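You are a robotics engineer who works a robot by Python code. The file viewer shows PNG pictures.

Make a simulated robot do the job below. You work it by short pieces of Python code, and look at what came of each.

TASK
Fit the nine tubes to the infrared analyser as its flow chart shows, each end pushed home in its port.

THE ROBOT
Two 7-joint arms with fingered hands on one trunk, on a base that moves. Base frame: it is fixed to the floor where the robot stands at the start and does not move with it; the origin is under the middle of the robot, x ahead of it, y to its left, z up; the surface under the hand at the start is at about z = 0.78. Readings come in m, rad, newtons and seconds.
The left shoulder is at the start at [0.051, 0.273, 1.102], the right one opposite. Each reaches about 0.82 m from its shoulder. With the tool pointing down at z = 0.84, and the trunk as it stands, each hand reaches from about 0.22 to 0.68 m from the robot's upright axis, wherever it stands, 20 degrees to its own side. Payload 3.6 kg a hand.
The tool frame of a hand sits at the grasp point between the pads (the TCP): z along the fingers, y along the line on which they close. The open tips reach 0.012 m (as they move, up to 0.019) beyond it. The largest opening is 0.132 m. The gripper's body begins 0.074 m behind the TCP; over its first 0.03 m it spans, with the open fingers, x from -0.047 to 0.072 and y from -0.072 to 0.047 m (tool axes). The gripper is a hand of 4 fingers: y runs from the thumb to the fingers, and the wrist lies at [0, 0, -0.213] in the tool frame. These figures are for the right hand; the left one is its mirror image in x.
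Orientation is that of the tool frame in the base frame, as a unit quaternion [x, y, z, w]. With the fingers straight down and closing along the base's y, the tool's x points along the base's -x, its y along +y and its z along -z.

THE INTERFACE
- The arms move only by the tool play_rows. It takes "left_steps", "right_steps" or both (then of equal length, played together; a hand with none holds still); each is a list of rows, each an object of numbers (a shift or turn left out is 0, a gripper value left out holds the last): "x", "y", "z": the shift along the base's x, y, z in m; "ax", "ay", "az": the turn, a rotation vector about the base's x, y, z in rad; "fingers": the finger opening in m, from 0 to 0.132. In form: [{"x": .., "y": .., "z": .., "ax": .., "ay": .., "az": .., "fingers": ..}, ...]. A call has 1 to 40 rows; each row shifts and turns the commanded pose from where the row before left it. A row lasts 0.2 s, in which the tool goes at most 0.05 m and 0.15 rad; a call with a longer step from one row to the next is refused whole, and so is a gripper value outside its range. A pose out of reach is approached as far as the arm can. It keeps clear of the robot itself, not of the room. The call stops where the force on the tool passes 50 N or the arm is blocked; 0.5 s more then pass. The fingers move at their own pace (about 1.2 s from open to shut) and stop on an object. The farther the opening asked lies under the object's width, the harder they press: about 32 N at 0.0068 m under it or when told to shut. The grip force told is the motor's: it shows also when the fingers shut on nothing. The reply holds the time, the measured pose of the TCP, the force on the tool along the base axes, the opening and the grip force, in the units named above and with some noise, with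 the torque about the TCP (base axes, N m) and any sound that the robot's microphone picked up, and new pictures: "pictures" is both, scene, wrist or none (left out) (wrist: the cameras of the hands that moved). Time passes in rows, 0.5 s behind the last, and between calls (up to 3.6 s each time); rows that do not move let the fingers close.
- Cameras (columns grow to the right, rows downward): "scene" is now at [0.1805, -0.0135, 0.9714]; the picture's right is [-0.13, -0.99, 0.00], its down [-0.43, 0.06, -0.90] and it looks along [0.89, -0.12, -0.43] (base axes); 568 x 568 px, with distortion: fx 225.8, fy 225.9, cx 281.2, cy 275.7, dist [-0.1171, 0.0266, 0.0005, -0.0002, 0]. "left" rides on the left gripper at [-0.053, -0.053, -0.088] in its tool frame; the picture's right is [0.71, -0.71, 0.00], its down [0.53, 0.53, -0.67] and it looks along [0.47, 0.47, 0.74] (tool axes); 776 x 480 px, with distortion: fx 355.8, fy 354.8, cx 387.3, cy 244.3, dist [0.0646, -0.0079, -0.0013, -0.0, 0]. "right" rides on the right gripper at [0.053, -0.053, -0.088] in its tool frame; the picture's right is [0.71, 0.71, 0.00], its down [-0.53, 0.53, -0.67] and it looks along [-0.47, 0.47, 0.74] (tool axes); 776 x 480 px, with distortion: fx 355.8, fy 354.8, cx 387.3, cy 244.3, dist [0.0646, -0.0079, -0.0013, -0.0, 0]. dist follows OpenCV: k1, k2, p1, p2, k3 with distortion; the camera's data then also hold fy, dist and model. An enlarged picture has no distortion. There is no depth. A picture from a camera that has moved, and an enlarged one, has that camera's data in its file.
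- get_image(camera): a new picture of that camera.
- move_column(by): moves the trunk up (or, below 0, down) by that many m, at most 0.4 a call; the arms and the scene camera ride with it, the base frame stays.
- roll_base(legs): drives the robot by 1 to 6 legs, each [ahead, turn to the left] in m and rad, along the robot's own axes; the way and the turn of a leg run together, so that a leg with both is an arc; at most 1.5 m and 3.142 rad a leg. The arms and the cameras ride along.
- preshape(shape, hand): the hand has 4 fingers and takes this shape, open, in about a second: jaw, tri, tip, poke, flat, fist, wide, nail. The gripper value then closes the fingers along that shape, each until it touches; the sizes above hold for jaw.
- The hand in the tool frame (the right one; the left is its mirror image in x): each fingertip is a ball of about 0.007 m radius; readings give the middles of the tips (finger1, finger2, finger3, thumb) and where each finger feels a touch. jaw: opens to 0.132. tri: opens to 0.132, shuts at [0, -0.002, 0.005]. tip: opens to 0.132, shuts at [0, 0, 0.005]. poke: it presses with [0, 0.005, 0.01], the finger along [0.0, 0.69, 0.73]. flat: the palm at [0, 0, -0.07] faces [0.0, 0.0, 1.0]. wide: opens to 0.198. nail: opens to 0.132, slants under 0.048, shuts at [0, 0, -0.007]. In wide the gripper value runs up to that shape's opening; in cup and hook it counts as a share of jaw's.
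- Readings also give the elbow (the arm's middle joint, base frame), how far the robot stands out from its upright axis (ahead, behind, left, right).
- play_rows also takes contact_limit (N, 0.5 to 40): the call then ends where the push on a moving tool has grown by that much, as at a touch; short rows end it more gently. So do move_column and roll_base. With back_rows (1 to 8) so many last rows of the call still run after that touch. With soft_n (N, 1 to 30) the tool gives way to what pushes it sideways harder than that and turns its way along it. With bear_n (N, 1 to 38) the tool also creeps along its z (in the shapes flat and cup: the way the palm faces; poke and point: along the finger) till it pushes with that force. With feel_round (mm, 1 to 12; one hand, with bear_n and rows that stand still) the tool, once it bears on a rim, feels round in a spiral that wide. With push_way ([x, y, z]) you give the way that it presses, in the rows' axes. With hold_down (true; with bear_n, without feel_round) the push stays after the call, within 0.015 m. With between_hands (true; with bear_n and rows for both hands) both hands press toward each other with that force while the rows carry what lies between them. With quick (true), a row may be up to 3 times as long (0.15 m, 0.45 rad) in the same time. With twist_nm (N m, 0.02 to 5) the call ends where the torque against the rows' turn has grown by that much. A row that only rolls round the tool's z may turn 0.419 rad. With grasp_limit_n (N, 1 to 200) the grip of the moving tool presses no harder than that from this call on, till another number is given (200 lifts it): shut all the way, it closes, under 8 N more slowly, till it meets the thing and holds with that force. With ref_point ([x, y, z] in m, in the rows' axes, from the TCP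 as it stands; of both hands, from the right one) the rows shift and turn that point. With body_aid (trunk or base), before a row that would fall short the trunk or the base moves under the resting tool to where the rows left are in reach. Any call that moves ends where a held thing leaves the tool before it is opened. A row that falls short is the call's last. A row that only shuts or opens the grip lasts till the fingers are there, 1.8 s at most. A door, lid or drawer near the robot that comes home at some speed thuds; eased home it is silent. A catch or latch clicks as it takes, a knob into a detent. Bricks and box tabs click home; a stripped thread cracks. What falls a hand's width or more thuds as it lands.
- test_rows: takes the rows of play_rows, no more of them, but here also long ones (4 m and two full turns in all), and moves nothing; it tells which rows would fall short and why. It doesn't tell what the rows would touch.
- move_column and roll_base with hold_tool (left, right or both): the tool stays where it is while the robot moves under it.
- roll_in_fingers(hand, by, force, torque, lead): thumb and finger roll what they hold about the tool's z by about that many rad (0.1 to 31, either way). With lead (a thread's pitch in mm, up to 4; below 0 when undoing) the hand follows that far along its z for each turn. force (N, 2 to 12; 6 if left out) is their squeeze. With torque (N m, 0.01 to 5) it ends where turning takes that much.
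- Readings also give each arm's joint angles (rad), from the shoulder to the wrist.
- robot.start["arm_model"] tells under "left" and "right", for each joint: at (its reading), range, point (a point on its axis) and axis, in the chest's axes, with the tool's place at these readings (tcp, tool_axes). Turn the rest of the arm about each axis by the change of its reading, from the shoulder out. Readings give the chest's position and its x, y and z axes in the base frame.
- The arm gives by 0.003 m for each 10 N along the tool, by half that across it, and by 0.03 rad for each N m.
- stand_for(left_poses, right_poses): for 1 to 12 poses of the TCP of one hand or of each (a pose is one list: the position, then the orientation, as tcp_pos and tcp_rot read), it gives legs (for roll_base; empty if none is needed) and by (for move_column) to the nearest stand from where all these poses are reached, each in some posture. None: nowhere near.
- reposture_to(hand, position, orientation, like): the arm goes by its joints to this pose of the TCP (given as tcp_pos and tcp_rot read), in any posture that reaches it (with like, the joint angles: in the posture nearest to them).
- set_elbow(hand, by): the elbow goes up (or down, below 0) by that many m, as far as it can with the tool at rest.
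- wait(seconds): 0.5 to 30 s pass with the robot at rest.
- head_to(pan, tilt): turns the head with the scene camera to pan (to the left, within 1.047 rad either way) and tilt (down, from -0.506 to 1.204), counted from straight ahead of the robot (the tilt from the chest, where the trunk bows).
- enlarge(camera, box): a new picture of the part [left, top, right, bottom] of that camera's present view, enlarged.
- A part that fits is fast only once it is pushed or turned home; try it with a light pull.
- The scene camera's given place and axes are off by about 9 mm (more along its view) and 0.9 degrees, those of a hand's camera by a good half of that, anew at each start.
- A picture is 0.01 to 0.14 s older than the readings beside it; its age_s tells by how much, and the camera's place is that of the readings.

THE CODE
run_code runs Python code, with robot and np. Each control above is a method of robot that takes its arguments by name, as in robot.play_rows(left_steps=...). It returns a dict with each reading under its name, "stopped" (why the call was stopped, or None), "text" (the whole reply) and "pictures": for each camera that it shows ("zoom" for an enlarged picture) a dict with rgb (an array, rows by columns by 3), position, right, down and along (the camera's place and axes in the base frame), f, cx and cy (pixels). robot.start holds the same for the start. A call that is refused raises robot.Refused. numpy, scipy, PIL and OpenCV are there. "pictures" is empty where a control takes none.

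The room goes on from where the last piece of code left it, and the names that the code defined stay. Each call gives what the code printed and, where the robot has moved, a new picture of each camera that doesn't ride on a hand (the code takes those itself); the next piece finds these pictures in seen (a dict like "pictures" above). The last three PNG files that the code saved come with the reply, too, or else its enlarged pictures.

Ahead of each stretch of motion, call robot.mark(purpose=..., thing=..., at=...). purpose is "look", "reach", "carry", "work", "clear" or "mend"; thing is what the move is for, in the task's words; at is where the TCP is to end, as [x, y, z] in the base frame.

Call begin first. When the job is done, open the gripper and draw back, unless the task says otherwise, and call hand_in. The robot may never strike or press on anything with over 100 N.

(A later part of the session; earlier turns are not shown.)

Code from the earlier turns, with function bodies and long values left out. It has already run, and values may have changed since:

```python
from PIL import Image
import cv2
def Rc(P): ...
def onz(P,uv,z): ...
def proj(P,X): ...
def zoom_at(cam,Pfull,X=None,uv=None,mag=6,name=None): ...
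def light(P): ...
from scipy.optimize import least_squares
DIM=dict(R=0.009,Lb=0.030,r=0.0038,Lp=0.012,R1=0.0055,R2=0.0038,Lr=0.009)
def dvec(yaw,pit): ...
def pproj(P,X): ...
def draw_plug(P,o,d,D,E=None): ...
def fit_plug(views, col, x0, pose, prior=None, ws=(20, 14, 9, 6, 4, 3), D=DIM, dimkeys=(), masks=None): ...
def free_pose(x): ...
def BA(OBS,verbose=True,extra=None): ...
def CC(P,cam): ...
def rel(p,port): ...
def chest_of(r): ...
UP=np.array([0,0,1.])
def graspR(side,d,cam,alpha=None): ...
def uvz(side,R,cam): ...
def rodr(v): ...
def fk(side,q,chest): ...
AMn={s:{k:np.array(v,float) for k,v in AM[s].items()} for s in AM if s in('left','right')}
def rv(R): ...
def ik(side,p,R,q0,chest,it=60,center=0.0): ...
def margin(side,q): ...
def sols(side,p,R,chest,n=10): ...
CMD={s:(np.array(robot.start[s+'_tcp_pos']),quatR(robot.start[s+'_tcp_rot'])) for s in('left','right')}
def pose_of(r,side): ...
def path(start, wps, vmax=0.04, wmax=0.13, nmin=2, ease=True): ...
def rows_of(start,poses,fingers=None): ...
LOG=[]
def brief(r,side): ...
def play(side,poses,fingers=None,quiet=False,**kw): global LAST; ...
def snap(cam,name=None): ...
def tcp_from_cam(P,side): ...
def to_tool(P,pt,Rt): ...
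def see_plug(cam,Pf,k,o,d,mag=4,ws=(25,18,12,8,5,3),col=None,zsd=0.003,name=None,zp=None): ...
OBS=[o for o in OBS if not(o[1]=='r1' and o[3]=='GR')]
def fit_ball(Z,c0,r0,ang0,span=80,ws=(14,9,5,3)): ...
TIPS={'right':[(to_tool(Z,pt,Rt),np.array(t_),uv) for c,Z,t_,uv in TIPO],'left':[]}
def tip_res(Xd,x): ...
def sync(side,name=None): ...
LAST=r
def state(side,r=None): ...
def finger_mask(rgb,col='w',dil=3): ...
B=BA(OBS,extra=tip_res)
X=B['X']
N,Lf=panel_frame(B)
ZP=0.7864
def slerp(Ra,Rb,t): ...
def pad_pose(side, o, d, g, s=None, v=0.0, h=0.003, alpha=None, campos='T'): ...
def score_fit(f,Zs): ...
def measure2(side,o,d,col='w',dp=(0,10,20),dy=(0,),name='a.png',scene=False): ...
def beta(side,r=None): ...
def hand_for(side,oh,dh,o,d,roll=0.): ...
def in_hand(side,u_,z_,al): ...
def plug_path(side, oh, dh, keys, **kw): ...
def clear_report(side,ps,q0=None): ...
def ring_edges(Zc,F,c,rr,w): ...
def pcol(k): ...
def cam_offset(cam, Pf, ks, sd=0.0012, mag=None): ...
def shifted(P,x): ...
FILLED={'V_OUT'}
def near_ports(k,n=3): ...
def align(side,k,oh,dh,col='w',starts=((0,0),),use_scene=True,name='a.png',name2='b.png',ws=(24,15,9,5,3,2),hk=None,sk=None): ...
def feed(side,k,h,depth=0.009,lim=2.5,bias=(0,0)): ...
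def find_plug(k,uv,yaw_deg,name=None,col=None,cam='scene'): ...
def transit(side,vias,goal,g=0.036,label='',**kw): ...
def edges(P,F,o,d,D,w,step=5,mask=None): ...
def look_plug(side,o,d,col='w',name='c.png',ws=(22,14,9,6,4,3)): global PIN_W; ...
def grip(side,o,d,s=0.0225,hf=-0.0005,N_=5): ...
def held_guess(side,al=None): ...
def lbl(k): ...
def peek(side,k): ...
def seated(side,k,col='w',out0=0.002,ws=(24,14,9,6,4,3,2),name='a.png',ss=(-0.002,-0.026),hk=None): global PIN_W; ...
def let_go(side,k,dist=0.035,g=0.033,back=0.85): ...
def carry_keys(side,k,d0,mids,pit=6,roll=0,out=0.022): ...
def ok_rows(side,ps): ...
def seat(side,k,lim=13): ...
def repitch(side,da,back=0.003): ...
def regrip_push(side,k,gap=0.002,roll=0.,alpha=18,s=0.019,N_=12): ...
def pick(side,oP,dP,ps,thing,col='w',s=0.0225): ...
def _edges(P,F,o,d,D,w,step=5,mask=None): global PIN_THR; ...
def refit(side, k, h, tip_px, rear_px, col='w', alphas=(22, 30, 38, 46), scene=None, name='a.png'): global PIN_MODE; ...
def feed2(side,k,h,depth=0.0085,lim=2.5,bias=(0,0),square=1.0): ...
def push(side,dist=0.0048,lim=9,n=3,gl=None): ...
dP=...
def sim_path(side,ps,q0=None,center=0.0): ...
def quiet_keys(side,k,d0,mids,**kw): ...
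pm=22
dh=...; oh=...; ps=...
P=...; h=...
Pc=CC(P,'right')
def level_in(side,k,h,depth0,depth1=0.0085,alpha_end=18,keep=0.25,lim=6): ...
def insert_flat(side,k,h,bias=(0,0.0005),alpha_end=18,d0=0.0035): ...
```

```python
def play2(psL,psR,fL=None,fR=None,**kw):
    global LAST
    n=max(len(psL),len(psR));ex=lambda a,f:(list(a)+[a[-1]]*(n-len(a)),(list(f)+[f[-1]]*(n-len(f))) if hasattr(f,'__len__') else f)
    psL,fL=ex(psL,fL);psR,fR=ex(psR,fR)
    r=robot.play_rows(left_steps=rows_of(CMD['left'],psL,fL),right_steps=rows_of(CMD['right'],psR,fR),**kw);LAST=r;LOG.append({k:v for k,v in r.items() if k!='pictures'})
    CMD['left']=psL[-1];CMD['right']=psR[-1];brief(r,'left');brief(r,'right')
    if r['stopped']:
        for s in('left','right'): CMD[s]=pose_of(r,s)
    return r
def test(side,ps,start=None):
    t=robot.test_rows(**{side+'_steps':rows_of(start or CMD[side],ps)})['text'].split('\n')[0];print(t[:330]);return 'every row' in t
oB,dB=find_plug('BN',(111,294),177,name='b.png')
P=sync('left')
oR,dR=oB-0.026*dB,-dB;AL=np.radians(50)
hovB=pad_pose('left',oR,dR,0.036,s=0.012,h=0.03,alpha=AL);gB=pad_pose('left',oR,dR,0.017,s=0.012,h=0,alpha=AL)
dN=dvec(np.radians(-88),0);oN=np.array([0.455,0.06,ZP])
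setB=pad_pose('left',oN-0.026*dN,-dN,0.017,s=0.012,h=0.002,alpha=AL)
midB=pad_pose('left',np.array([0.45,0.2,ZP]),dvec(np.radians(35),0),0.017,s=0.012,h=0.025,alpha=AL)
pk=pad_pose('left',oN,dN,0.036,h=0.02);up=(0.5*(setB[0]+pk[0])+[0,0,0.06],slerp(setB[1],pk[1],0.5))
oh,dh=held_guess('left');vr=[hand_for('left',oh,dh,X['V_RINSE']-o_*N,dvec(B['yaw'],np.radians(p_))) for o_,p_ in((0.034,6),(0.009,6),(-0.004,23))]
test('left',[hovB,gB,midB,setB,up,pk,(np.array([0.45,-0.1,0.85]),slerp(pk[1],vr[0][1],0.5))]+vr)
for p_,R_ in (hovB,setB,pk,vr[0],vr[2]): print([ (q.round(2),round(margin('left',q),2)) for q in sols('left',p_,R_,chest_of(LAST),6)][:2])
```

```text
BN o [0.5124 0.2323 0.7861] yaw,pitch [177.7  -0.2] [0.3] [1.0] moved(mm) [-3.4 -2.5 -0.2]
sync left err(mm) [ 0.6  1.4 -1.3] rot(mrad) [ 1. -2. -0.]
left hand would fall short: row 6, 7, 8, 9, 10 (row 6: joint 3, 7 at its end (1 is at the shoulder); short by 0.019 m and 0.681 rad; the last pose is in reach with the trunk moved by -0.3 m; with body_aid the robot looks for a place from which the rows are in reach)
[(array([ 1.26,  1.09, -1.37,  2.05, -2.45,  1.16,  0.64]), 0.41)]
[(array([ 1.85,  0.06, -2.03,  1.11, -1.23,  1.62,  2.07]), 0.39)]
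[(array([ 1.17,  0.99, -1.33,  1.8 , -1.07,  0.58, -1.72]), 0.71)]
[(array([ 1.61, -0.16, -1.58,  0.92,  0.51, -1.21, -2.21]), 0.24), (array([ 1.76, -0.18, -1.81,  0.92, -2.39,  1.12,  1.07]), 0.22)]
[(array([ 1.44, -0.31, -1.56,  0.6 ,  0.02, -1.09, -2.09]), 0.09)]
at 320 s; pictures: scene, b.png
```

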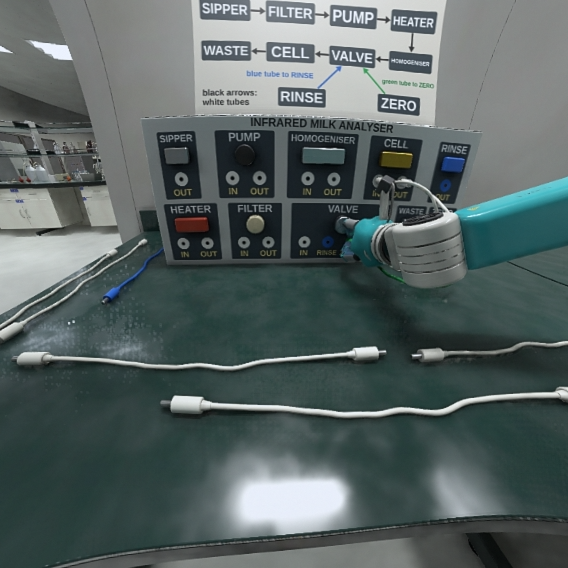

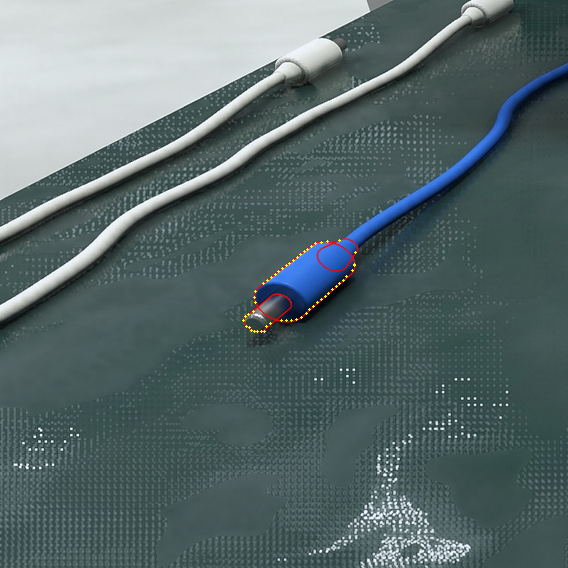

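```python
import inspect
print(B['E']); print(len(OBS), {k:len(v) for k,v in TIPS.items()}); print(FILLED)
P=snap('scene');Image.fromarray(P['rgb']).resize((1136,1136),Image.LANCZOS).save('s.png')
P=snap('left');Image.fromarray(P['rgb']).save('l.png')
```

```text
{'scene': array([-0.0071, -0.0073,  0.0117, -0.0117, -0.0011, -0.0144]), 'right': array([-0.0034, -0.0068,  0.0009,  0.0022,  0.0041,  0.0017]), 'left': array([ 0.0001, -0.0012, -0.0032,  0.0057,  0.0028, -0.0015])}
60 {'right': 4, 'left': 0}
{'WASTE_IN', 'CELL_IN', 'V_ZERO', 'CELL_OUT', 'V_OUT', 'ZERO_OUT'}
at 324 s; pictures: s.png, l.png
```

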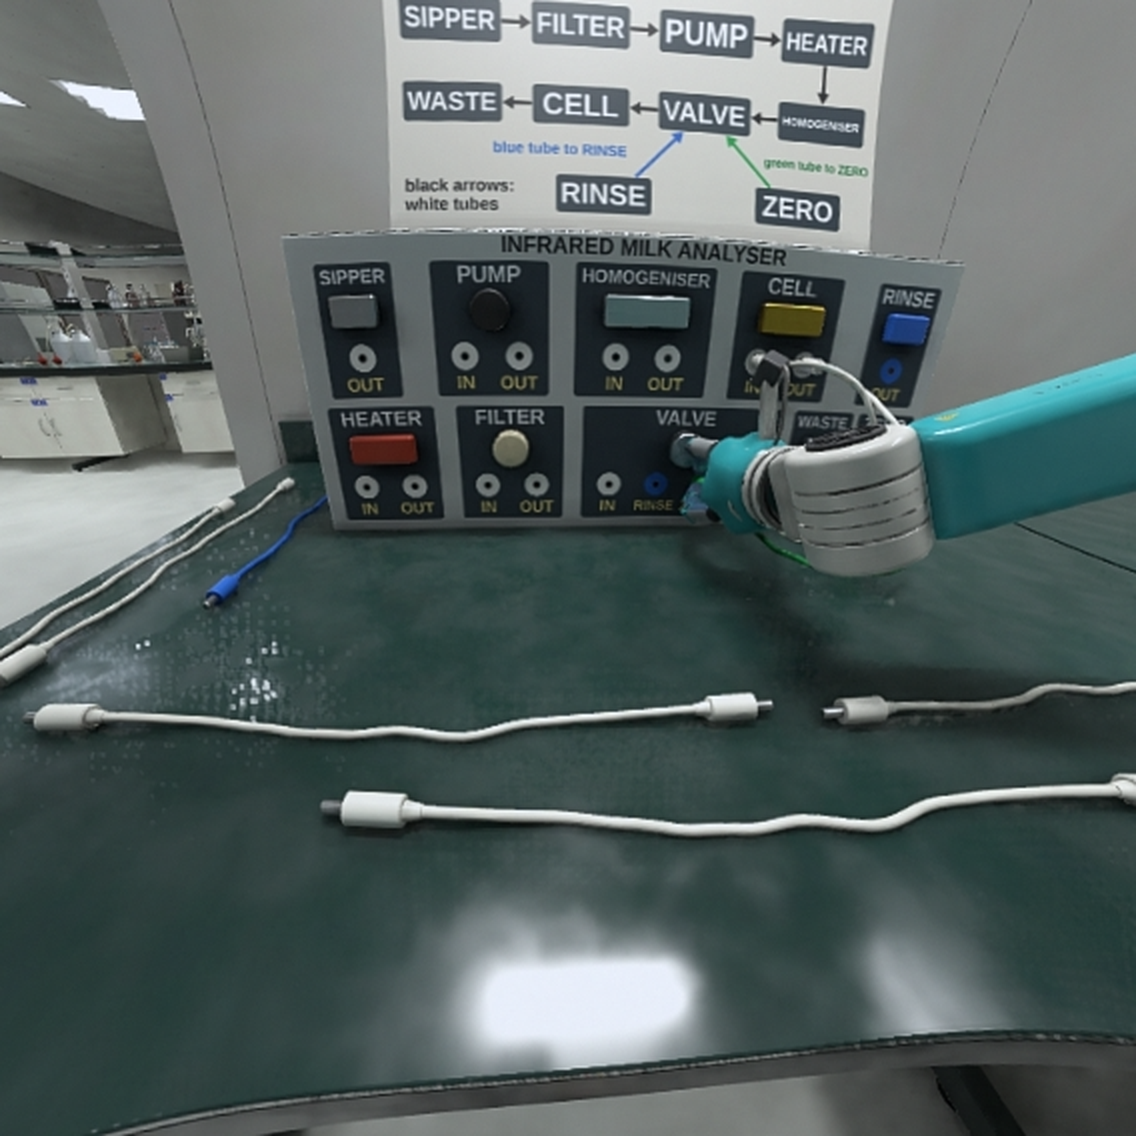

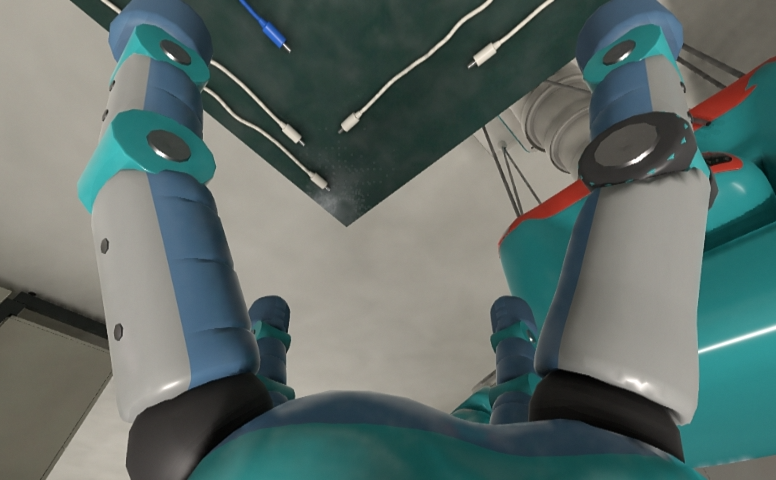

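```python
r=let_go('right','V_ZERO',dist=0.05,back=1.1)
ch=chest_of(LAST)
for al in (60,65,70,75):
    p,R=pad_pose('left',oB,dB,0.017,h=0,alpha=np.radians(al))
    S=sols('left',p,R,ch,n=14);W=p-0.213*R[:,2]
    print(al,'wrist',W,[(q.round(2).tolist(),round(margin('left',q),2)) for q in S[:3]])
for y in (-0.28,-0.32,-0.35):
  for al in (37,45,55):
    p,R=pad_pose('left',np.array([0.42,y,ZP]),dvec(np.radians(-92),0),0.017,h=0,alpha=np.radians(al))
    S=sols('left',p,R,ch,n=8)
    print(y,al,[(q.round(2).tolist(),round(margin('left',q),2)) for q in S[:2]])
```

```text
t=326.1 right pos [ 0.5499 -0.2084  0.8561] err(mm) [-0.7  0.3  0.4] rot err [-7.  1.  0.] F [1.1, -0.1, 0.4] gap 0.0345 grip 0.0 | stopped: None
60 wrist [0.6333 0.2275 0.981 ] [([1.62, 0.45, -2.04, 0.6, -0.74, 1.69, 2.63], 0.32), ([1.55, 0.47, -1.8, 0.61, 2.17, -1.75, -0.46], 0.26), ([1.66, -0.05, 2.22, 0.6, 1.18, 1.81, 2.09], 0.2)]
65 wrist [0.616  0.2282 0.9888] [([1.55, 0.59, -1.69, 0.84, 2.06, -1.64, -0.34], 0.36), ([1.72, -0.14, 2.2, 0.84, 1.23, 1.7, 1.98], 0.26), ([1.72, -0.15, 2.18, 0.83, -1.89, -1.71, -1.17], 0.25)]
70 wrist [0.5981 0.2289 0.9952] [([1.53, 0.67, -1.62, 1.01, 1.97, -1.56, -0.24], 0.45), ([1.76, 0.6, -2.16, 1.01, -0.71, 1.35, 2.74], 0.26), ([1.79, -0.21, 2.24, 1.01, 1.24, 1.59, 1.9], 0.2)]
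75 wrist [0.5797 0.2296 0.9999] [([1.51, 0.74, -1.57, 1.16, 1.87, -1.49, -0.16], 0.52), ([1.83, 0.63, -2.24, 1.15, -0.7, 1.19, 2.78], 0.23), ([1.83, -0.26, 2.25, 1.15, -1.84, -1.5, -1.32], 0.14)]
-0.28 37 [([1.53, 0.02, -1.58, 1.07, -1.07, 0.39, -1.44], 0.42), ([1.37, -0.0, -1.33, 1.07, 1.68, -0.56, 1.83], 0.4)]
-0.28 45 [([1.53, -0.04, -1.48, 1.0, -1.32, 0.59, -1.25], 0.36), ([1.44, -0.05, -1.33, 1.0, 1.63, -0.69, 1.92], 0.35)]
-0.28 55 [([1.63, -0.14, -1.51, 0.85, -1.27, 0.75, -1.23], 0.27), ([1.57, -0.14, -1.4, 0.85, 1.72, -0.82, 1.94], 0.26)]
-0.32 37 [([1.44, -0.16, -1.36, 0.82, 1.87, -0.55, 1.67], 0.24), ([1.88, -0.26, -2.21, 0.81, -2.46, -0.4, 0.67], 0.15)]
-0.32 45 [([1.59, -0.22, -1.52, 0.71, -1.09, 0.61, -1.44], 0.18), ([1.55, -0.23, -1.42, 0.71, 1.91, -0.65, 1.73], 0.17)]
-0.32 55 [([1.69, -0.4, -1.53, 0.38, -1.03, 0.83, -1.49], 0.0), ([1.68, -0.4, -1.5, 0.38, 2.07, -0.84, 1.66], 0.0)]
-0.35 37 [([1.55, -0.33, -1.51, 0.51, -0.82, 0.55, -1.75], 0.07), ([1.52, -0.34, -1.42, 0.51, 2.18, -0.58, 1.43], 0.07)]
-0.35 45 []
-0.35 55 []
at 326 s; pictures: scene
```

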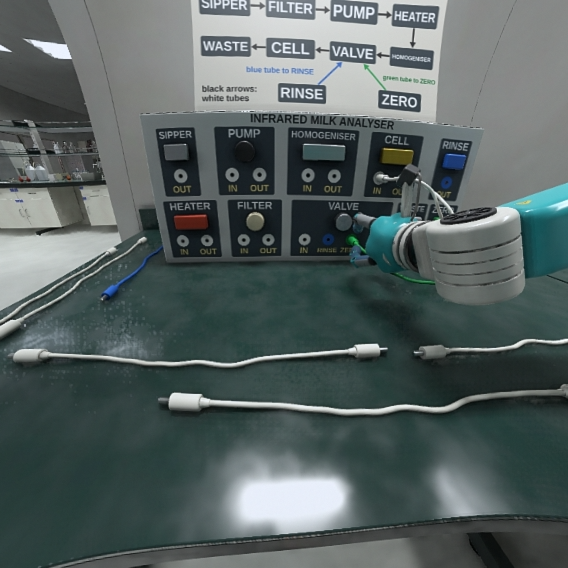

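```python
def swivel_scan(side,p,R,q0,ch,j=2,vals=np.arange(-2.3,-0.3,0.2)):
    out=[]
    lo,hi=AMn[side]['range'].T
    for val in vals:
        f=lambda q:np.r_[(lambda a:np.r_[p-a[0],0.3*rv(R@a[1].T)])(fk(side,q,ch)),0.1*(q[j]-val)]
        s=least_squares(f,np.array(q0,float));out.append(s.x)
        print(round(val,2),s.x.round(2),'cost %.1e'%s.cost,'margin %.2f'%margin(side,s.x),'elbow',fk(side,s.x,ch)[2][3].round(3))
    return out
for al,sk in ((70,0),(70,10),(75,10)):
    d=rodr(UP*np.radians(sk))@dB
    p,R=pad_pose('left',oB,d,0.017,h=0,alpha=np.radians(al));print(al,sk)
    swivel_scan('left',p,R,[1.53,0.67,-1.62,1.01,-1.17,1.56,-3.38],ch,vals=np.arange(-1.6,-0.5,0.2))
```

```text
70 0
-1.6 [ 1.52  0.67 -1.6   1.01 -1.19  1.57 -3.38] cost 4.4e-18 margin -0.38 elbow [0.355 0.365 1.074]
-1.4 [ 1.43  0.67 -1.4   1.01 -1.35  1.66 -3.35] cost 1.1e-17 margin -0.35 elbow [0.352 0.37  1.052]
-1.2 [ 1.34  0.64 -1.2   1.01 -1.51  1.76 -3.34] cost 6.4e-16 margin -0.34 elbow [0.348 0.371 1.029]
-1.0 [ 1.26  0.6  -1.    1.01 -1.68  1.86 -3.34] cost 3.7e-21 margin -0.34 elbow [0.344 0.368 1.005]
-0.8 [ 1.19  0.54 -0.8   1.   -1.86  1.96 -3.37] cost 5.5e-19 margin -0.36 elbow [0.34  0.359 0.983]
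-0.6 [ 1.12  0.47 -0.6   1.   -2.06  2.06 -3.41] cost 4.1e-17 margin -0.41 elbow [0.335 0.346 0.961]
70 10
-1.6 [ 1.51  0.71 -1.6   1.03 -1.15  1.54 -3.24] cost 6.9e-22 margin -0.24 elbow [0.352 0.375 1.075]
-1.4 [ 1.42  0.7  -1.4   1.03 -1.31  1.63 -3.21] cost 2.8e-17 margin -0.20 elbow [0.348 0.38  1.053]
-1.2 [ 1.33  0.68 -1.2   1.03 -1.46  1.72 -3.19] cost 7.4e-17 margin -0.19 elbow [0.345 0.381 1.029]
-1.0 [ 1.25  0.63 -1.    1.02 -1.63  1.82 -3.19] cost 6.1e-19 margin -0.18 elbow [0.341 0.378 1.006]
-0.8 [ 1.17  0.57 -0.8   1.02 -1.8   1.93 -3.2 ] cost 9.8e-19 margin -0.20 elbow [0.337 0.37  0.983]
-0.6 [ 1.11  0.5  -0.6   1.02 -2.    2.03 -3.24] cost 4.4e-17 margin -0.24 elbow [0.333 0.356 0.962]
75 10
-1.6 [ 1.52  0.77 -1.6   1.17 -1.21  1.45 -3.16] cost 1.1e-19 margin -0.16 elbow [0.346 0.391 1.083]
-1.4 [ 1.41  0.76 -1.4   1.17 -1.36  1.55 -3.13] cost 3.0e-16 margin -0.13 elbow [0.342 0.398 1.058]
-1.2 [ 1.31  0.73 -1.2   1.17 -1.51  1.65 -3.11] cost 1.9e-15 margin -0.11 elbow [0.338 0.399 1.032]
-1.0 [ 1.22  0.69 -1.    1.16 -1.66  1.76 -3.11] cost 2.3e-18 margin -0.11 elbow [0.334 0.395 1.005]
-0.8 [ 1.14  0.62 -0.8   1.16 -1.83  1.88 -3.14] cost 1.2e-17 margin -0.13 elbow [0.329 0.386 0.978]
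-0.6 [ 1.07  0.54 -0.6   1.16 -2.02  1.99 -3.18] cost 9.4e-18 margin -0.18 elbow [0.324 0.371 0.953]
at 326 s; pictures: none, as the robot has not moved
```

```python
AB=np.radians(76);SB=0.0235
oB,dB=find_plug('BN',(110,293),178,name='a.png',col='b')
poseB=lambda o,d,g,h,al=AB:pad_pose('left',o,d,g,SB,0,h,al,'L')
hovB=poseB(oB,dB,0.036,0.02)
psL=transit('left',[((0.50,0.20,1.02),0.7)],hovB,vmax=0.045)
Q=sim_path('left',psL);print(Q[::3].round(2))
def dragkeys(o0,y0):
    return [(o0,y0,0),(o0+[-0.012,0,0.008],y0+2,0),(np.array([0.455,0.222,0.803]),200,0),(np.array([0.425,0.15,0.803]),245,0),(np.array([0.425,0.0,0.803]),266,0),(np.array([0.43,-0.15,0.80]),272,0),(np.array([0.432,-0.19,0.7875]),274,0)]
K=dragkeys(oB,178);wp=[poseB(k[0],dvec(np.radians(k[1]),0),0.017,0) for k in K]
psD=path(hovB,wp,vmax=0.035);Q2=sim_path('left',psD,q0=Q[-1,:7]);print(len(psD));print(Q2[::2].round(2))
test('left',psL+psD[:40-len(psL)])
parkR=(np.array([0.43,-0.43,1.03]),graspR('right',dvec(np.radians(-35),0),'T',np.radians(48)))
psR=transit('right',[((0.49,-0.205,0.90),0.15),((0.44,-0.24,0.99),0.55)],parkR)
print(sim_path('right',psR)[::2].round(2))
```

```text
BN o [0.5124 0.2321 0.7861] yaw,pitch [177.9  -0.1] [0.31] [0.91] moved(mm) [ 2.3  1.4 -0.1]
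n 12 wrist min z 1.022, min to panel 0.086 | palm min z 0.893 | cam min z 0.911, to panel 0.110
every row is in reach
[[ 2.16  0.75 -1.25  1.17 -1.06  2.   -0.59  1.  ]
 [ 1.91  0.87 -1.24  1.32 -1.13  1.9  -0.99  1.  ]
 [ 1.69  0.88 -1.28  1.35 -1.24  1.79 -1.34  1.  ]
 [ 1.5   0.82 -1.35  1.29 -1.35  1.64 -1.58  1.  ]]
22
[[ 1.42  0.75 -1.39  1.19 -1.4   1.57 -1.69  1.  ]
 [ 1.39  0.88 -1.37  1.44 -1.37  1.52 -1.37  1.  ]
 [ 1.37  0.96 -1.35  1.6  -1.36  1.45 -1.06  1.  ]
 [ 1.36  1.   -1.35  1.7  -1.36  1.37 -0.75  1.  ]
 [ 1.36  1.   -1.36  1.79 -1.39  1.29 -0.42  1.  ]
 [ 1.38  0.96 -1.37  1.85 -1.45  1.22 -0.07  1.  ]
 [ 1.43  0.8  -1.39  1.82 -1.53  1.19  0.26  1.  ]
 [ 1.49  0.61 -1.4   1.73 -1.58  1.18  0.53  1.  ]
 [ 1.54  0.42 -1.41  1.57 -1.6   1.18  0.63  1.  ]
 [ 1.58  0.2  -1.4   1.33 -1.59  1.19  0.66  1.  ]
 [ 1.61  0.   -1.39  1.06 -1.58  1.19  0.64  1.  ]]
left hand would fall short: row 33, 34 (row 33: the arm would meet the other arm; short by 0.024 m and 0.017 rad; the last pose is in reach with the trunk moved by -0.2 m; with body_aid the robot looks for a place from which the rows are in reach)
n 12 wrist min z 0.920, min to panel 0.300 | palm min z 0.886 | cam min z 0.971, to panel 0.167
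every row is in reach
[[ 1.21  0.94 -1.57  2.18 -0.15 -1.55 -2.03  1.  ]
 [ 1.27  0.95 -1.44  2.41  0.11 -1.83 -2.06  1.  ]
 [ 1.39  1.   -1.2   2.51  0.58 -2.01 -2.02  0.  ]
 [ 1.4   1.2  -0.97  2.51  0.94 -1.98 -2.06  1.  ]
 [ 1.33  1.47 -0.84  2.45  1.12 -1.82 -2.2   1.  ]
 [ 1.24  1.68 -0.81  2.35  1.21 -1.66 -2.35  1.  ]]
at 326 s; pictures: scene, a.png
```

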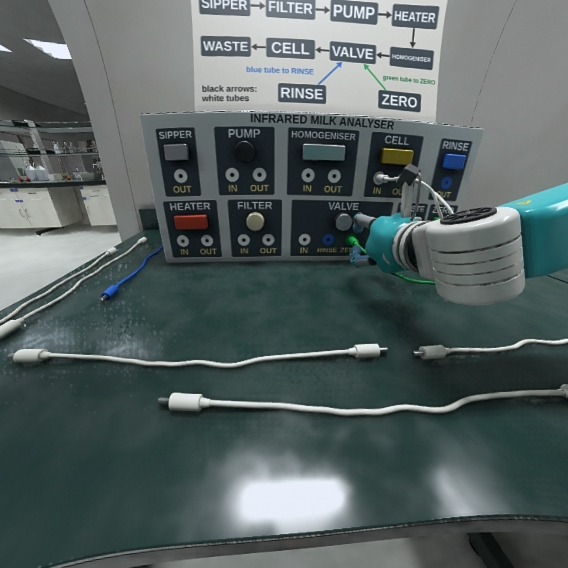

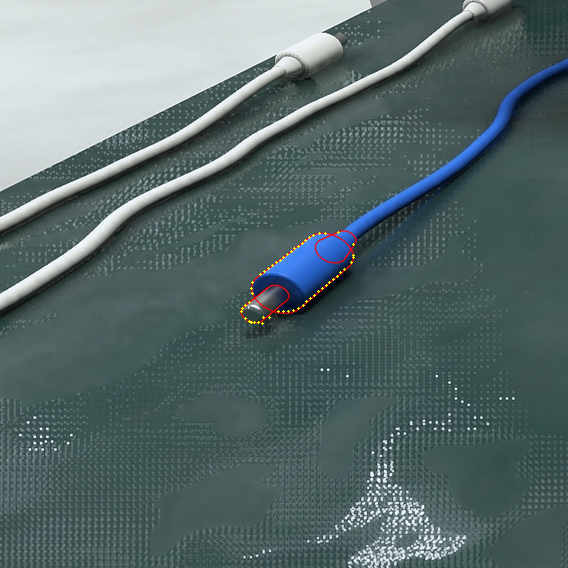

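```python
parkR=(np.array([0.49,-0.42,1.03]),graspR('right',dvec(np.radians(-30),0),'T',np.radians(55)))
psR=transit('right',[((0.505,-0.203,0.895),0.3),((0.475,-0.24,0.99),0.75)],parkR)
Q=sim_path('right',psR);print(Q[::2].round(2))
t=robot.test_rows(left_steps=rows_of(CMD['left'],psL+[psL[-1]]*max(0,len(psR)-len(psL))),right_steps=rows_of(CMD['right'],psR+[psR[-1]]*max(0,len(psL)-len(psR))))['text'].split('\n')[0];print(t)
if 'every row' in t and Q[:,7].all():
    robot.mark(purpose='reach',thing='blue tube, near end',at=poseB(oB,dB,0.017,0)[0].tolist())
    r=play2(psL,psR,0.036,0.036);state('left');print(r['left_joint angles'])
    PL=snap('left','l.png')
```

```text
n 12 wrist min z 0.925, min to panel 0.235 | palm min z 0.886 | cam min z 0.972, to panel 0.114
every row is in reach
[[ 1.22  0.93 -1.56  2.16 -0.1  -1.55 -2.03  1.  ]
 [ 1.3   0.94 -1.38  2.31  0.31 -1.76 -2.06  1.  ]
 [ 1.42  1.02 -1.13  2.34  0.79 -1.87 -2.09  1.  ]
 [ 1.44  1.18 -0.97  2.26  1.08 -1.84 -2.2   1.  ]
 [ 1.39  1.39 -0.9   2.19  1.2  -1.74 -2.39  1.  ]
 [ 1.33  1.52 -0.88  2.07  1.26 -1.63 -2.57  1.  ]]
every row is in reach
t=329.6 left pos [0.5176 0.2315 0.8171] err(mm) [-1.3 -0.3  1.5] rot err [1. 3. 2.] F [0.5, 0.4, -0.3] gap 0.0359 grip 0.1 | stopped: None
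t=329.6 right pos [ 0.4902 -0.4195  1.0311] err(mm) [0.2 0.5 1.1] rot err [-2.  2. -1.] F [-0.1, 0.3, 0.1] gap 0.0345 grip 0.1 | stopped: None
left_ft_force: [0.5, 0.4, -0.3]
left_torque: [0.01, 0.01, -0.02]
left_finger_gap: 0.0359
left_gripper_force: 0.1
left_fingertips: [[-0.0254, 0.0002, 0.0049], [0.0002, 0.0251, 0.0047], [0.0248, 0.0, 0.0049], [-0.0004, -0.0252, 0.0047]]
[1.539, 0.796, -1.557, 1.253, -1.26, 1.497, -1.676]
at 330 s; pictures: scene, l.png
```

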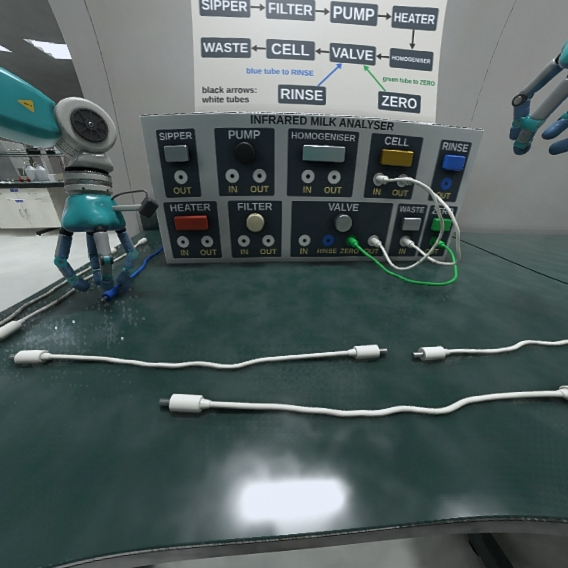

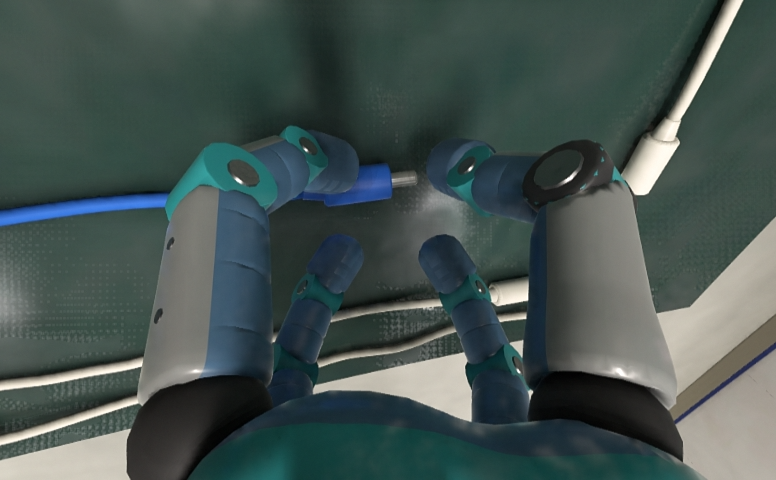

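```python
PL=snap('left');pt,Rt=tcp_from_cam(PL,'left');ZL=zoom_at('left',PL,uv=(390,210),mag=2.5);Zt=to_tool(light(ZL),pt,Rt)
tipsL=np.array([[-0.025,0,0.005],[0,-0.025,0.005],[0,0.025,0.005],[0.025,0,0.005]])
im=ZL['rgb'].copy();Zc=CC(Zt,'left')
for t_ in tipsL:
    uv=pproj(Zc,t_)[0];rr=Zc['f']*0.007/np.linalg.norm(t_-Zc['position']);print(t_,uv,rr);cv2.circle(im,(int(uv[0]),int(uv[1])),int(rr),(255,0,0),1)
im=draw_plug(dict(CC(ZL,'left'),rgb=im),oB,dB,DIM)
Image.fromarray(im).resize((1552,960),Image.LANCZOS).save('a.png')
```

```text
[-0.025  0.     0.005] [235.6759 181.7974] 55.15814663891493
[ 0.    -0.025  0.005] [521.3258 182.3525] 55.1669570961578
[0.    0.025 0.005] [260.456  383.1907] 46.16753155506951
[0.025 0.    0.005] [496.1472 383.5019] 46.172697482006875
at 330 s; pictures: a.png
```

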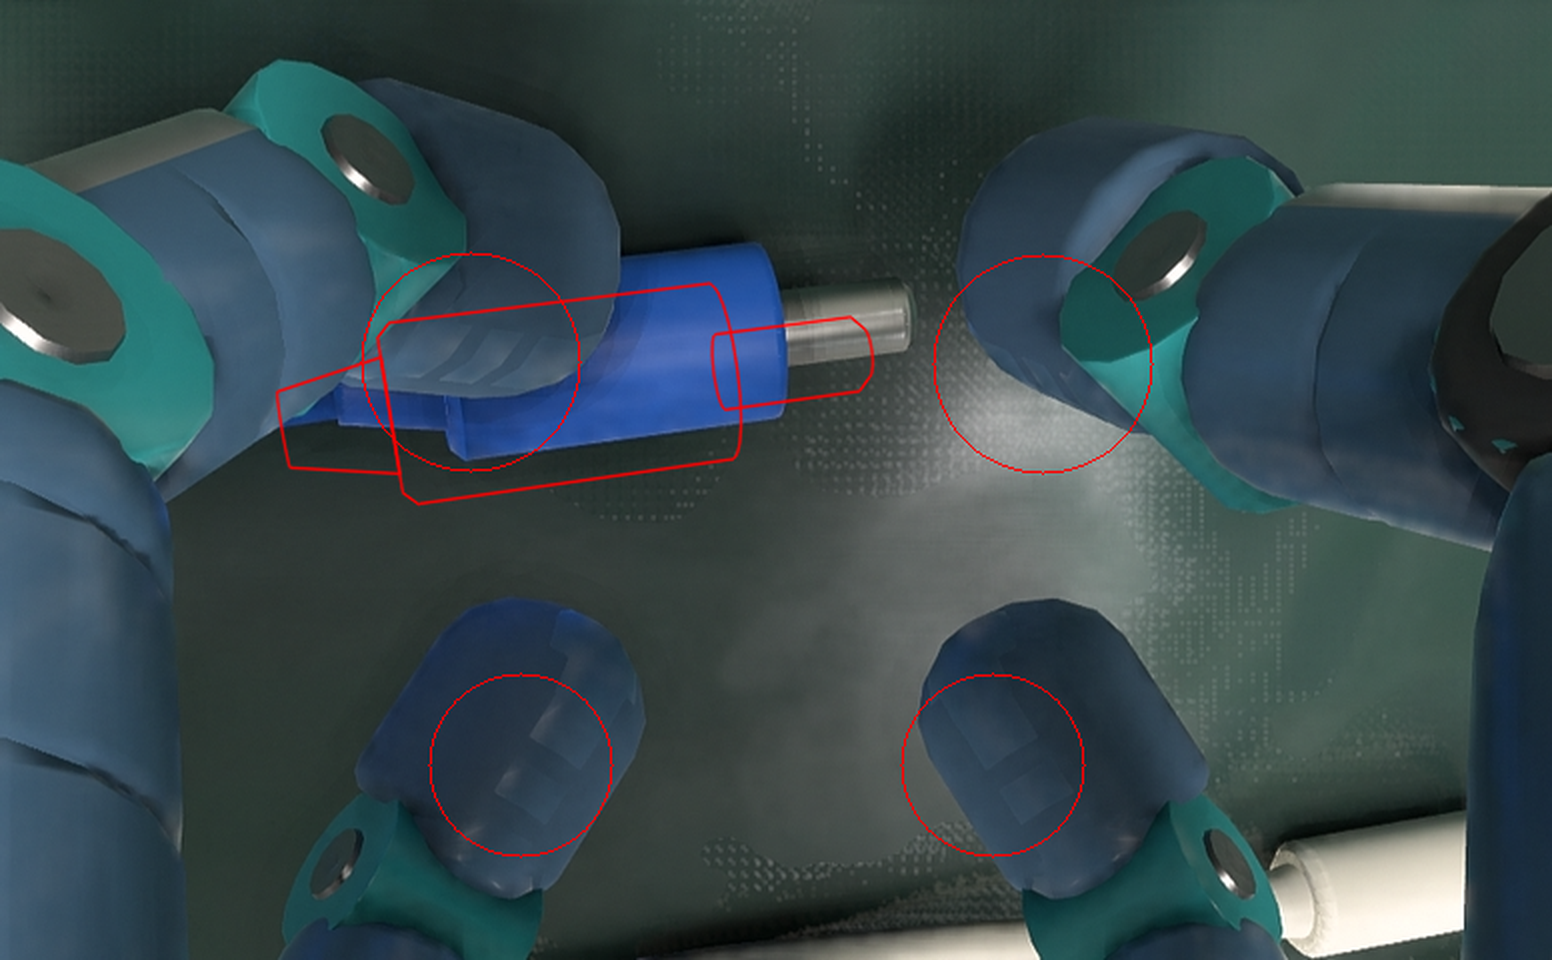

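```python
ini=[((255,138),56,-5,65),((535,118),56,200,65),((266,357),57,-55,75),((517,357),57,235,75)]
fb=[fit_ball(ZL,c,r_,a,s,ws=(6,4,3)) for c,r_,a,s in ini]
print([f[0].round(1) for f in fb])
Image.fromarray(np.hstack([cv2.resize(f[1],(360,360)) for f in fb])).save('a.png')
# same for the right hand for comparison
PR=snap('right');ptr,Rtr=tcp_from_cam(PR,'right');ZR=zoom_at('right',PR,uv=(386,210),mag=2.5);ZcR=CC(to_tool(light(ZR),ptr,Rtr),'right');im=ZR['rgb'].copy()
print(LAST['right_fingertips'])
for t_ in tipsL*[0.0243/0.025,0.0243/0.025,1]:
    uv=pproj(ZcR,t_)[0];rr=ZcR['f']*0.007/np.linalg.norm(t_-ZcR['position']);cv2.circle(im,(int(uv[0]),int(uv[1])),int(rr),(255,0,0),1)
Image.fromarray(im).resize((1552,960),Image.LANCZOS).save('b.png')
```

```text
[array([256.8, 132.7,  59. ]), array([551.2, 132.1,  73.4]), array([261.7, 358.8,  59.9]), array([519.2, 360. ,  59.3])]
[[0.0246, 0.0002, 0.0055], [0.0004, 0.0248, 0.0043], [-0.025, 0.0007, 0.0053], [-0.0002, -0.0256, 0.0061]]
at 330 s; pictures: a.png, b.png
```

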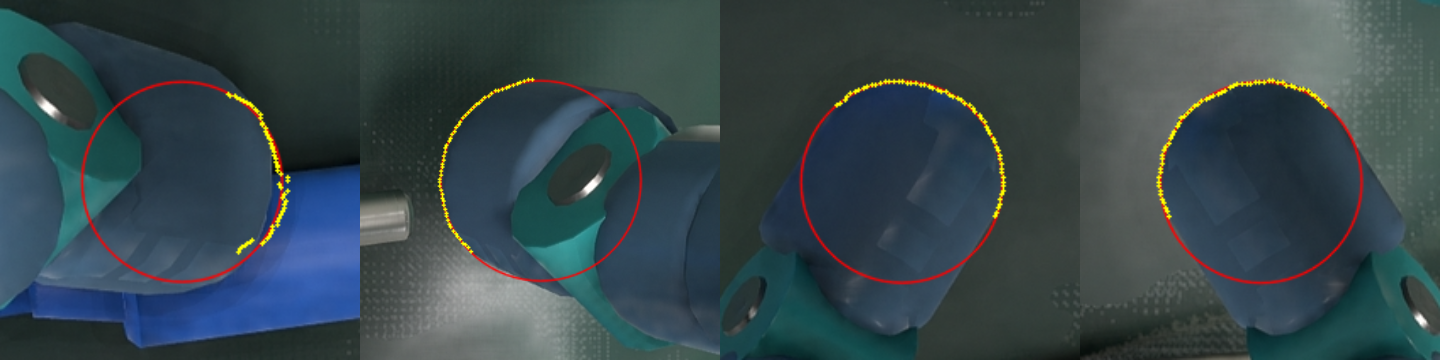

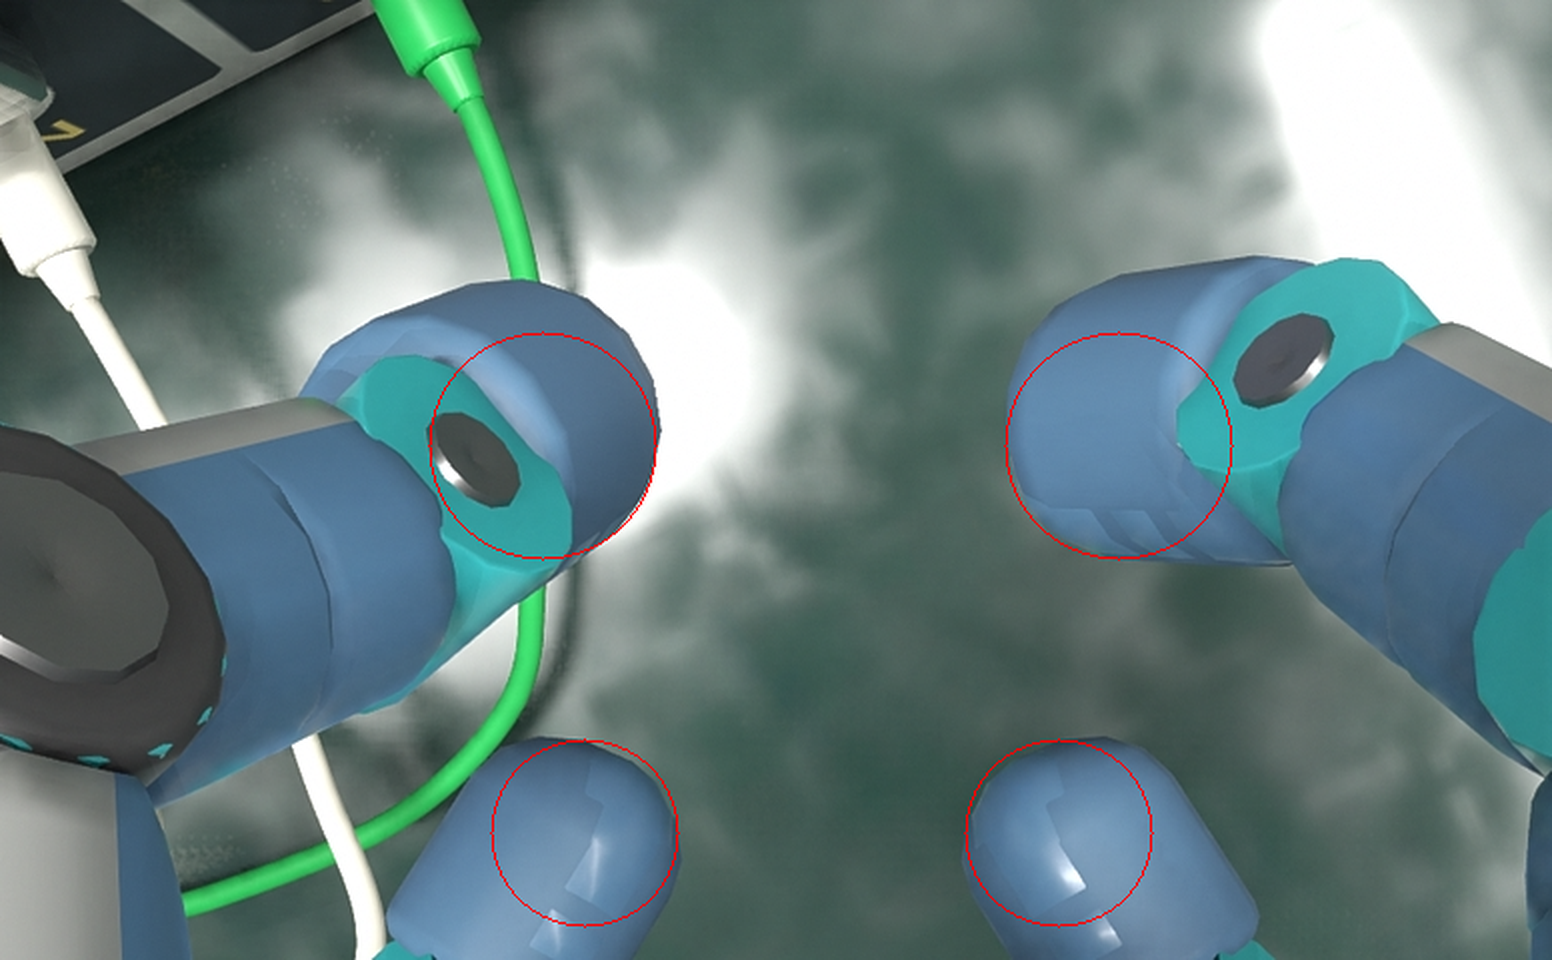

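```python
uvs=[np.array([239.5,131.]),fb[1][0][:2],fb[2][0][:2],fb[3][0][:2]]
TIPS['left']=[(Zt,t_,uv) for t_,uv in zip(tipsL,uvs)]
B0=B;X0=dict(X)
B1=BA(OBS,extra=tip_res);print(tip_res.last);B=B1
Zc=CC(ZL,'left');PIN_W=1.0
f=fit_plug([Zc],'b',np.r_[oB,np.radians(178),0],free_pose,prior=lambda x:np.array([(x[2]-ZP)/0.0005,x[4]/0.003,(x[3]-np.radians(178))/0.2]),ws=(14,9,6,4,3),masks=[finger_mask(ZL['rgb'],'b',3)])
print(f['o'],np.degrees(f['x'][3]),f['med'],f['inl'],(f['o']-oB)*1000)
Image.fromarray(draw_plug(Zc,f['o'],f['d'],DIM,f['Es'][0][1])).save('a.png');fB=f
print(X['T2L'],X['T6N'])
f2=see_plug('left',PL,'T2L',X['T2L']+0.013*dvec(np.radians(86),0),dvec(np.radians(86),0),name='b.png',zp=ZP,zsd=0.0005)
```

```text
rms 0.15460595156349116 worst [('s0', 'HEAT_OUT', array([-0.1, -0.5])), ('s0', 'V_ZERO', array([-0.1, -0.5])), ('s0', 'T5R', array([ 0.4, -0.1])), ('s0', 'FIL_IN', array([0. , 0.4]))]
scene [ -7.2  -7.4  10.9 -11.9  -2.1 -14.7] sd [1.  1.2 0.9 2.2 2.1 1.5]
right [-3.5 -6.8  0.2  1.7  4.7  1.2] sd [0.3 0.5 0.9 1.8 1.8 1.6]
left [-2.4  4.  -2.8 12.4  6.5 -1.4] sd [0.4 0.8 1.5 3.1 2.9 1.8]
panel x0,yaw,ztop,zbot,zplug [ 0.642  -0.0613  0.9545  0.8295  0.7863] sd [0.0007 0.0021 0.0009 0.001  0.0011]
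[0.0273 0.0057]
[0.5107 0.2334 0.7866] 177.99480948613603 [0.09] [0.96] [-1.6584  1.2966  0.2108]
[0.3869 0.2464 0.7862] [0.4367 0.3224 0.7862]
T2L o [0.3864 0.2602 0.787 ] yaw,pitch [86.3  0.2] [0.1] [0.99] moved(mm) [-1.4  0.8  0.8]
at 330 s; pictures: a.png, b.png
```

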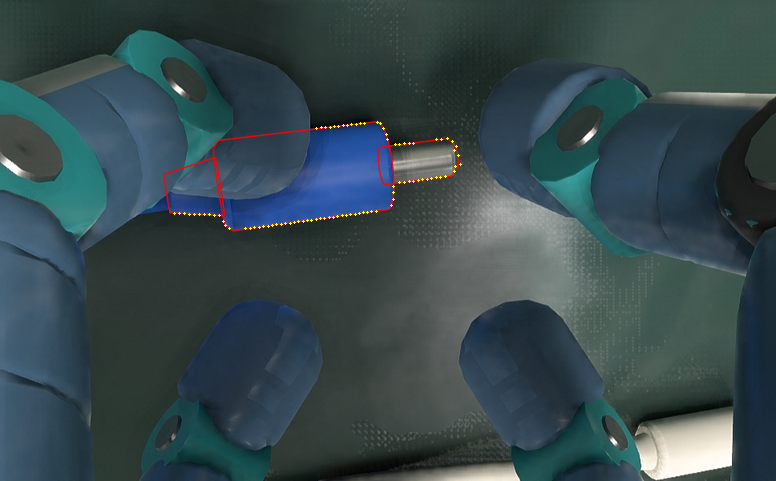

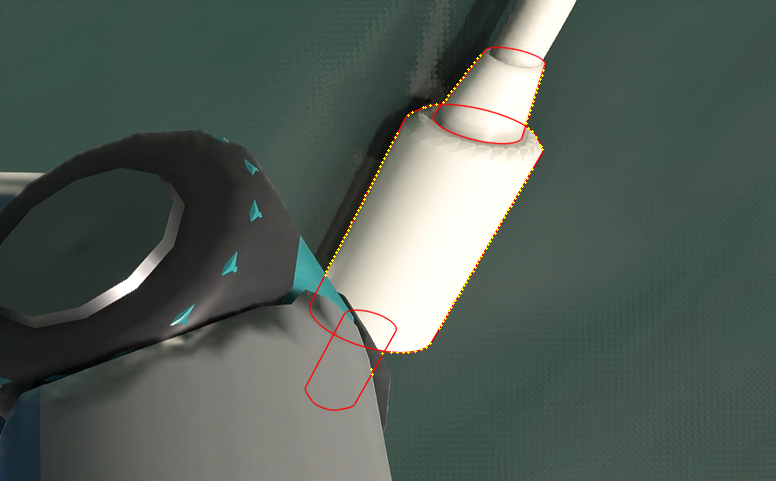

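```python
OBS.append(('left','l1',light(ZL),'BN',pproj(Zc,fB['o']-0.013*fB['d'])[0],1.5));OBS.append(('left','l1',light(f2['Z']),'T2L',f2['uv'],2.0))
B1=BA(OBS,extra=tip_res);print(tip_res.last,B1['V']['l1'],B1['X']['BN'],B0['X']['BN'])
B=dict(B0);B['E']=dict(B0['E']);B['E']['left']=B1['E']['left']
os_=[]
for i in range(2):
    o_,d_,f=look_plug('left',oB,dB,col='b');os_.append(o_)
```

```text
rms 0.15471242256252735 worst [('s0', 'HEAT_OUT', array([-0.1, -0.6])), ('s0', 'V_ZERO', array([-0.1, -0.5])), ('s0', 'FIL_IN', array([0. , 0.4])), ('s0', 'ZERO_OUT', array([-0.3, -0.4]))]
scene [ -6.8  -7.8  10.5 -12.2  -2.9 -15.2] sd [0.8 1.1 0.7 2.2 1.7 1.3]
right [-3.6 -6.7 -0.2  1.8  5.2  0.7] sd [0.2 0.5 0.7 1.7 1.6 1.4]
left [-2.5  3.6 -2.8 11.2  7.6 -1.4] sd [0.3 0.7 1.1 2.2 2.2 1.7]
panel x0,yaw,ztop,zbot,zplug [ 0.6416 -0.0605  0.9548  0.8299  0.7868] sd [0.0005 0.0015 0.0008 0.001  0.001 ]
[0.0273 0.006 ] [-0.0001 -0.0001  0.      0.0001 -0.0002  0.0001] [0.5238 0.2324 0.7868] [0.5246 0.2312 0.7862]
  plug [0.511  0.2329 0.7864] yaw 178.0 116 [0.09] [0.98] vs expected mm [-1.4  0.8  0. ] | hand err [-1.6 -0.1  1.8]
  plug [0.511  0.2329 0.7864] yaw 178.0 115 [0.09] [0.99] vs expected mm [-1.4  0.8  0. ] | hand err [0. 0. 0.]
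at 330 s; pictures: c.png
```

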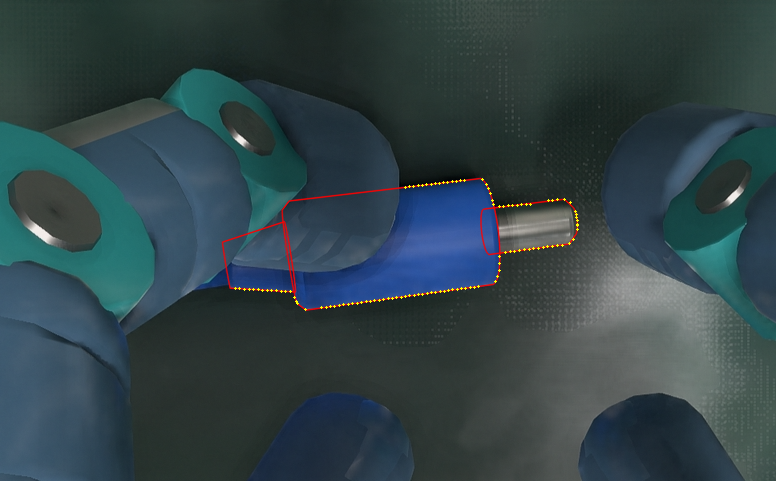

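```python
def grip2(side,o,d,s,al,campos,hf=-0.0003,N_=5):
    pp=lambda g,h:pad_pose(side,o,d,g,s,0,h,al,campos)
    h0=(CMD[side][0]-pp(0.036,0)[0])[2]
    W=([(0.036,0.036,0.5*(h0+0.006))] if h0>0.013 else [])+[(0.035,0.035,0.0055),(0.031,0.031,0.0025),(0.027,0.027,0.001),(0.022,0.024,0.0004+hf),(0.018,0.023,hf),(0.0,0.023,hf)]
    ps=[pp(gp,h_) for g,gp,h_ in W];ps.append(ps[-1]);fs=[w[0] for w in W]+[0.0];fs=[None if abs(f_-0.036)<0.0015 else f_ for f_ in fs]
    r=play(side,ps,fingers=fs,grasp_limit_n=N_);state(side);return r
oB,dB=o_,d_
r=grip2('left',oB,dB,SB,AB,'L')
P=snap('left');Z=zoom_at('left',P,uv=(388,215),mag=2.6);Ps=snap('scene');Zs=zoom_at('scene',Ps,uv=proj(CC(Ps,'scene'),oB+[0.01,0,0.01]),mag=6)
Image.fromarray(np.hstack([Z['rgb'],Zs['rgb'][43:524]])).save('b.png')
```

```text
t=331.8 left pos [0.5234 0.2327 0.795 ] err(mm) [1.4 0.2 0.8] rot err [1. 3. 2.] F [1.0, -0.5, 2.1] gap 0.0226 grip 5.1 | stopped: None
    left_touch: [[-0.0128, 0.0021, 0.0051], [-0.0032, 0.0132, 0.0047], [0.0096, -0.0029, 0.006], [0.0033, -0.011, 0.0069]]
left_ft_force: [1.0, -0.5, 2.1]
left_mean force: [0.61, -0.49, 1.82]
left_torque: [-0.01, 0.0, -0.01]
left_finger_gap: 0.0226
left_gripper_force: 5.1
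left_fingertips: [[-0.0159, 0.0001, 0.0042], [0.0, 0.0165, 0.0037], [0.0145, 0.0003, 0.0028], [0.0006, -0.0147, 0.0037]]
left_touch: [[-0.0128, 0.0021, 0.0051], [-0.0032, 0.0132, 0.0047], [0.0096, -0.0029, 0.006], [0.0033, -0.011, 0.0069]]
at 332 s; pictures: scene, b.png
```

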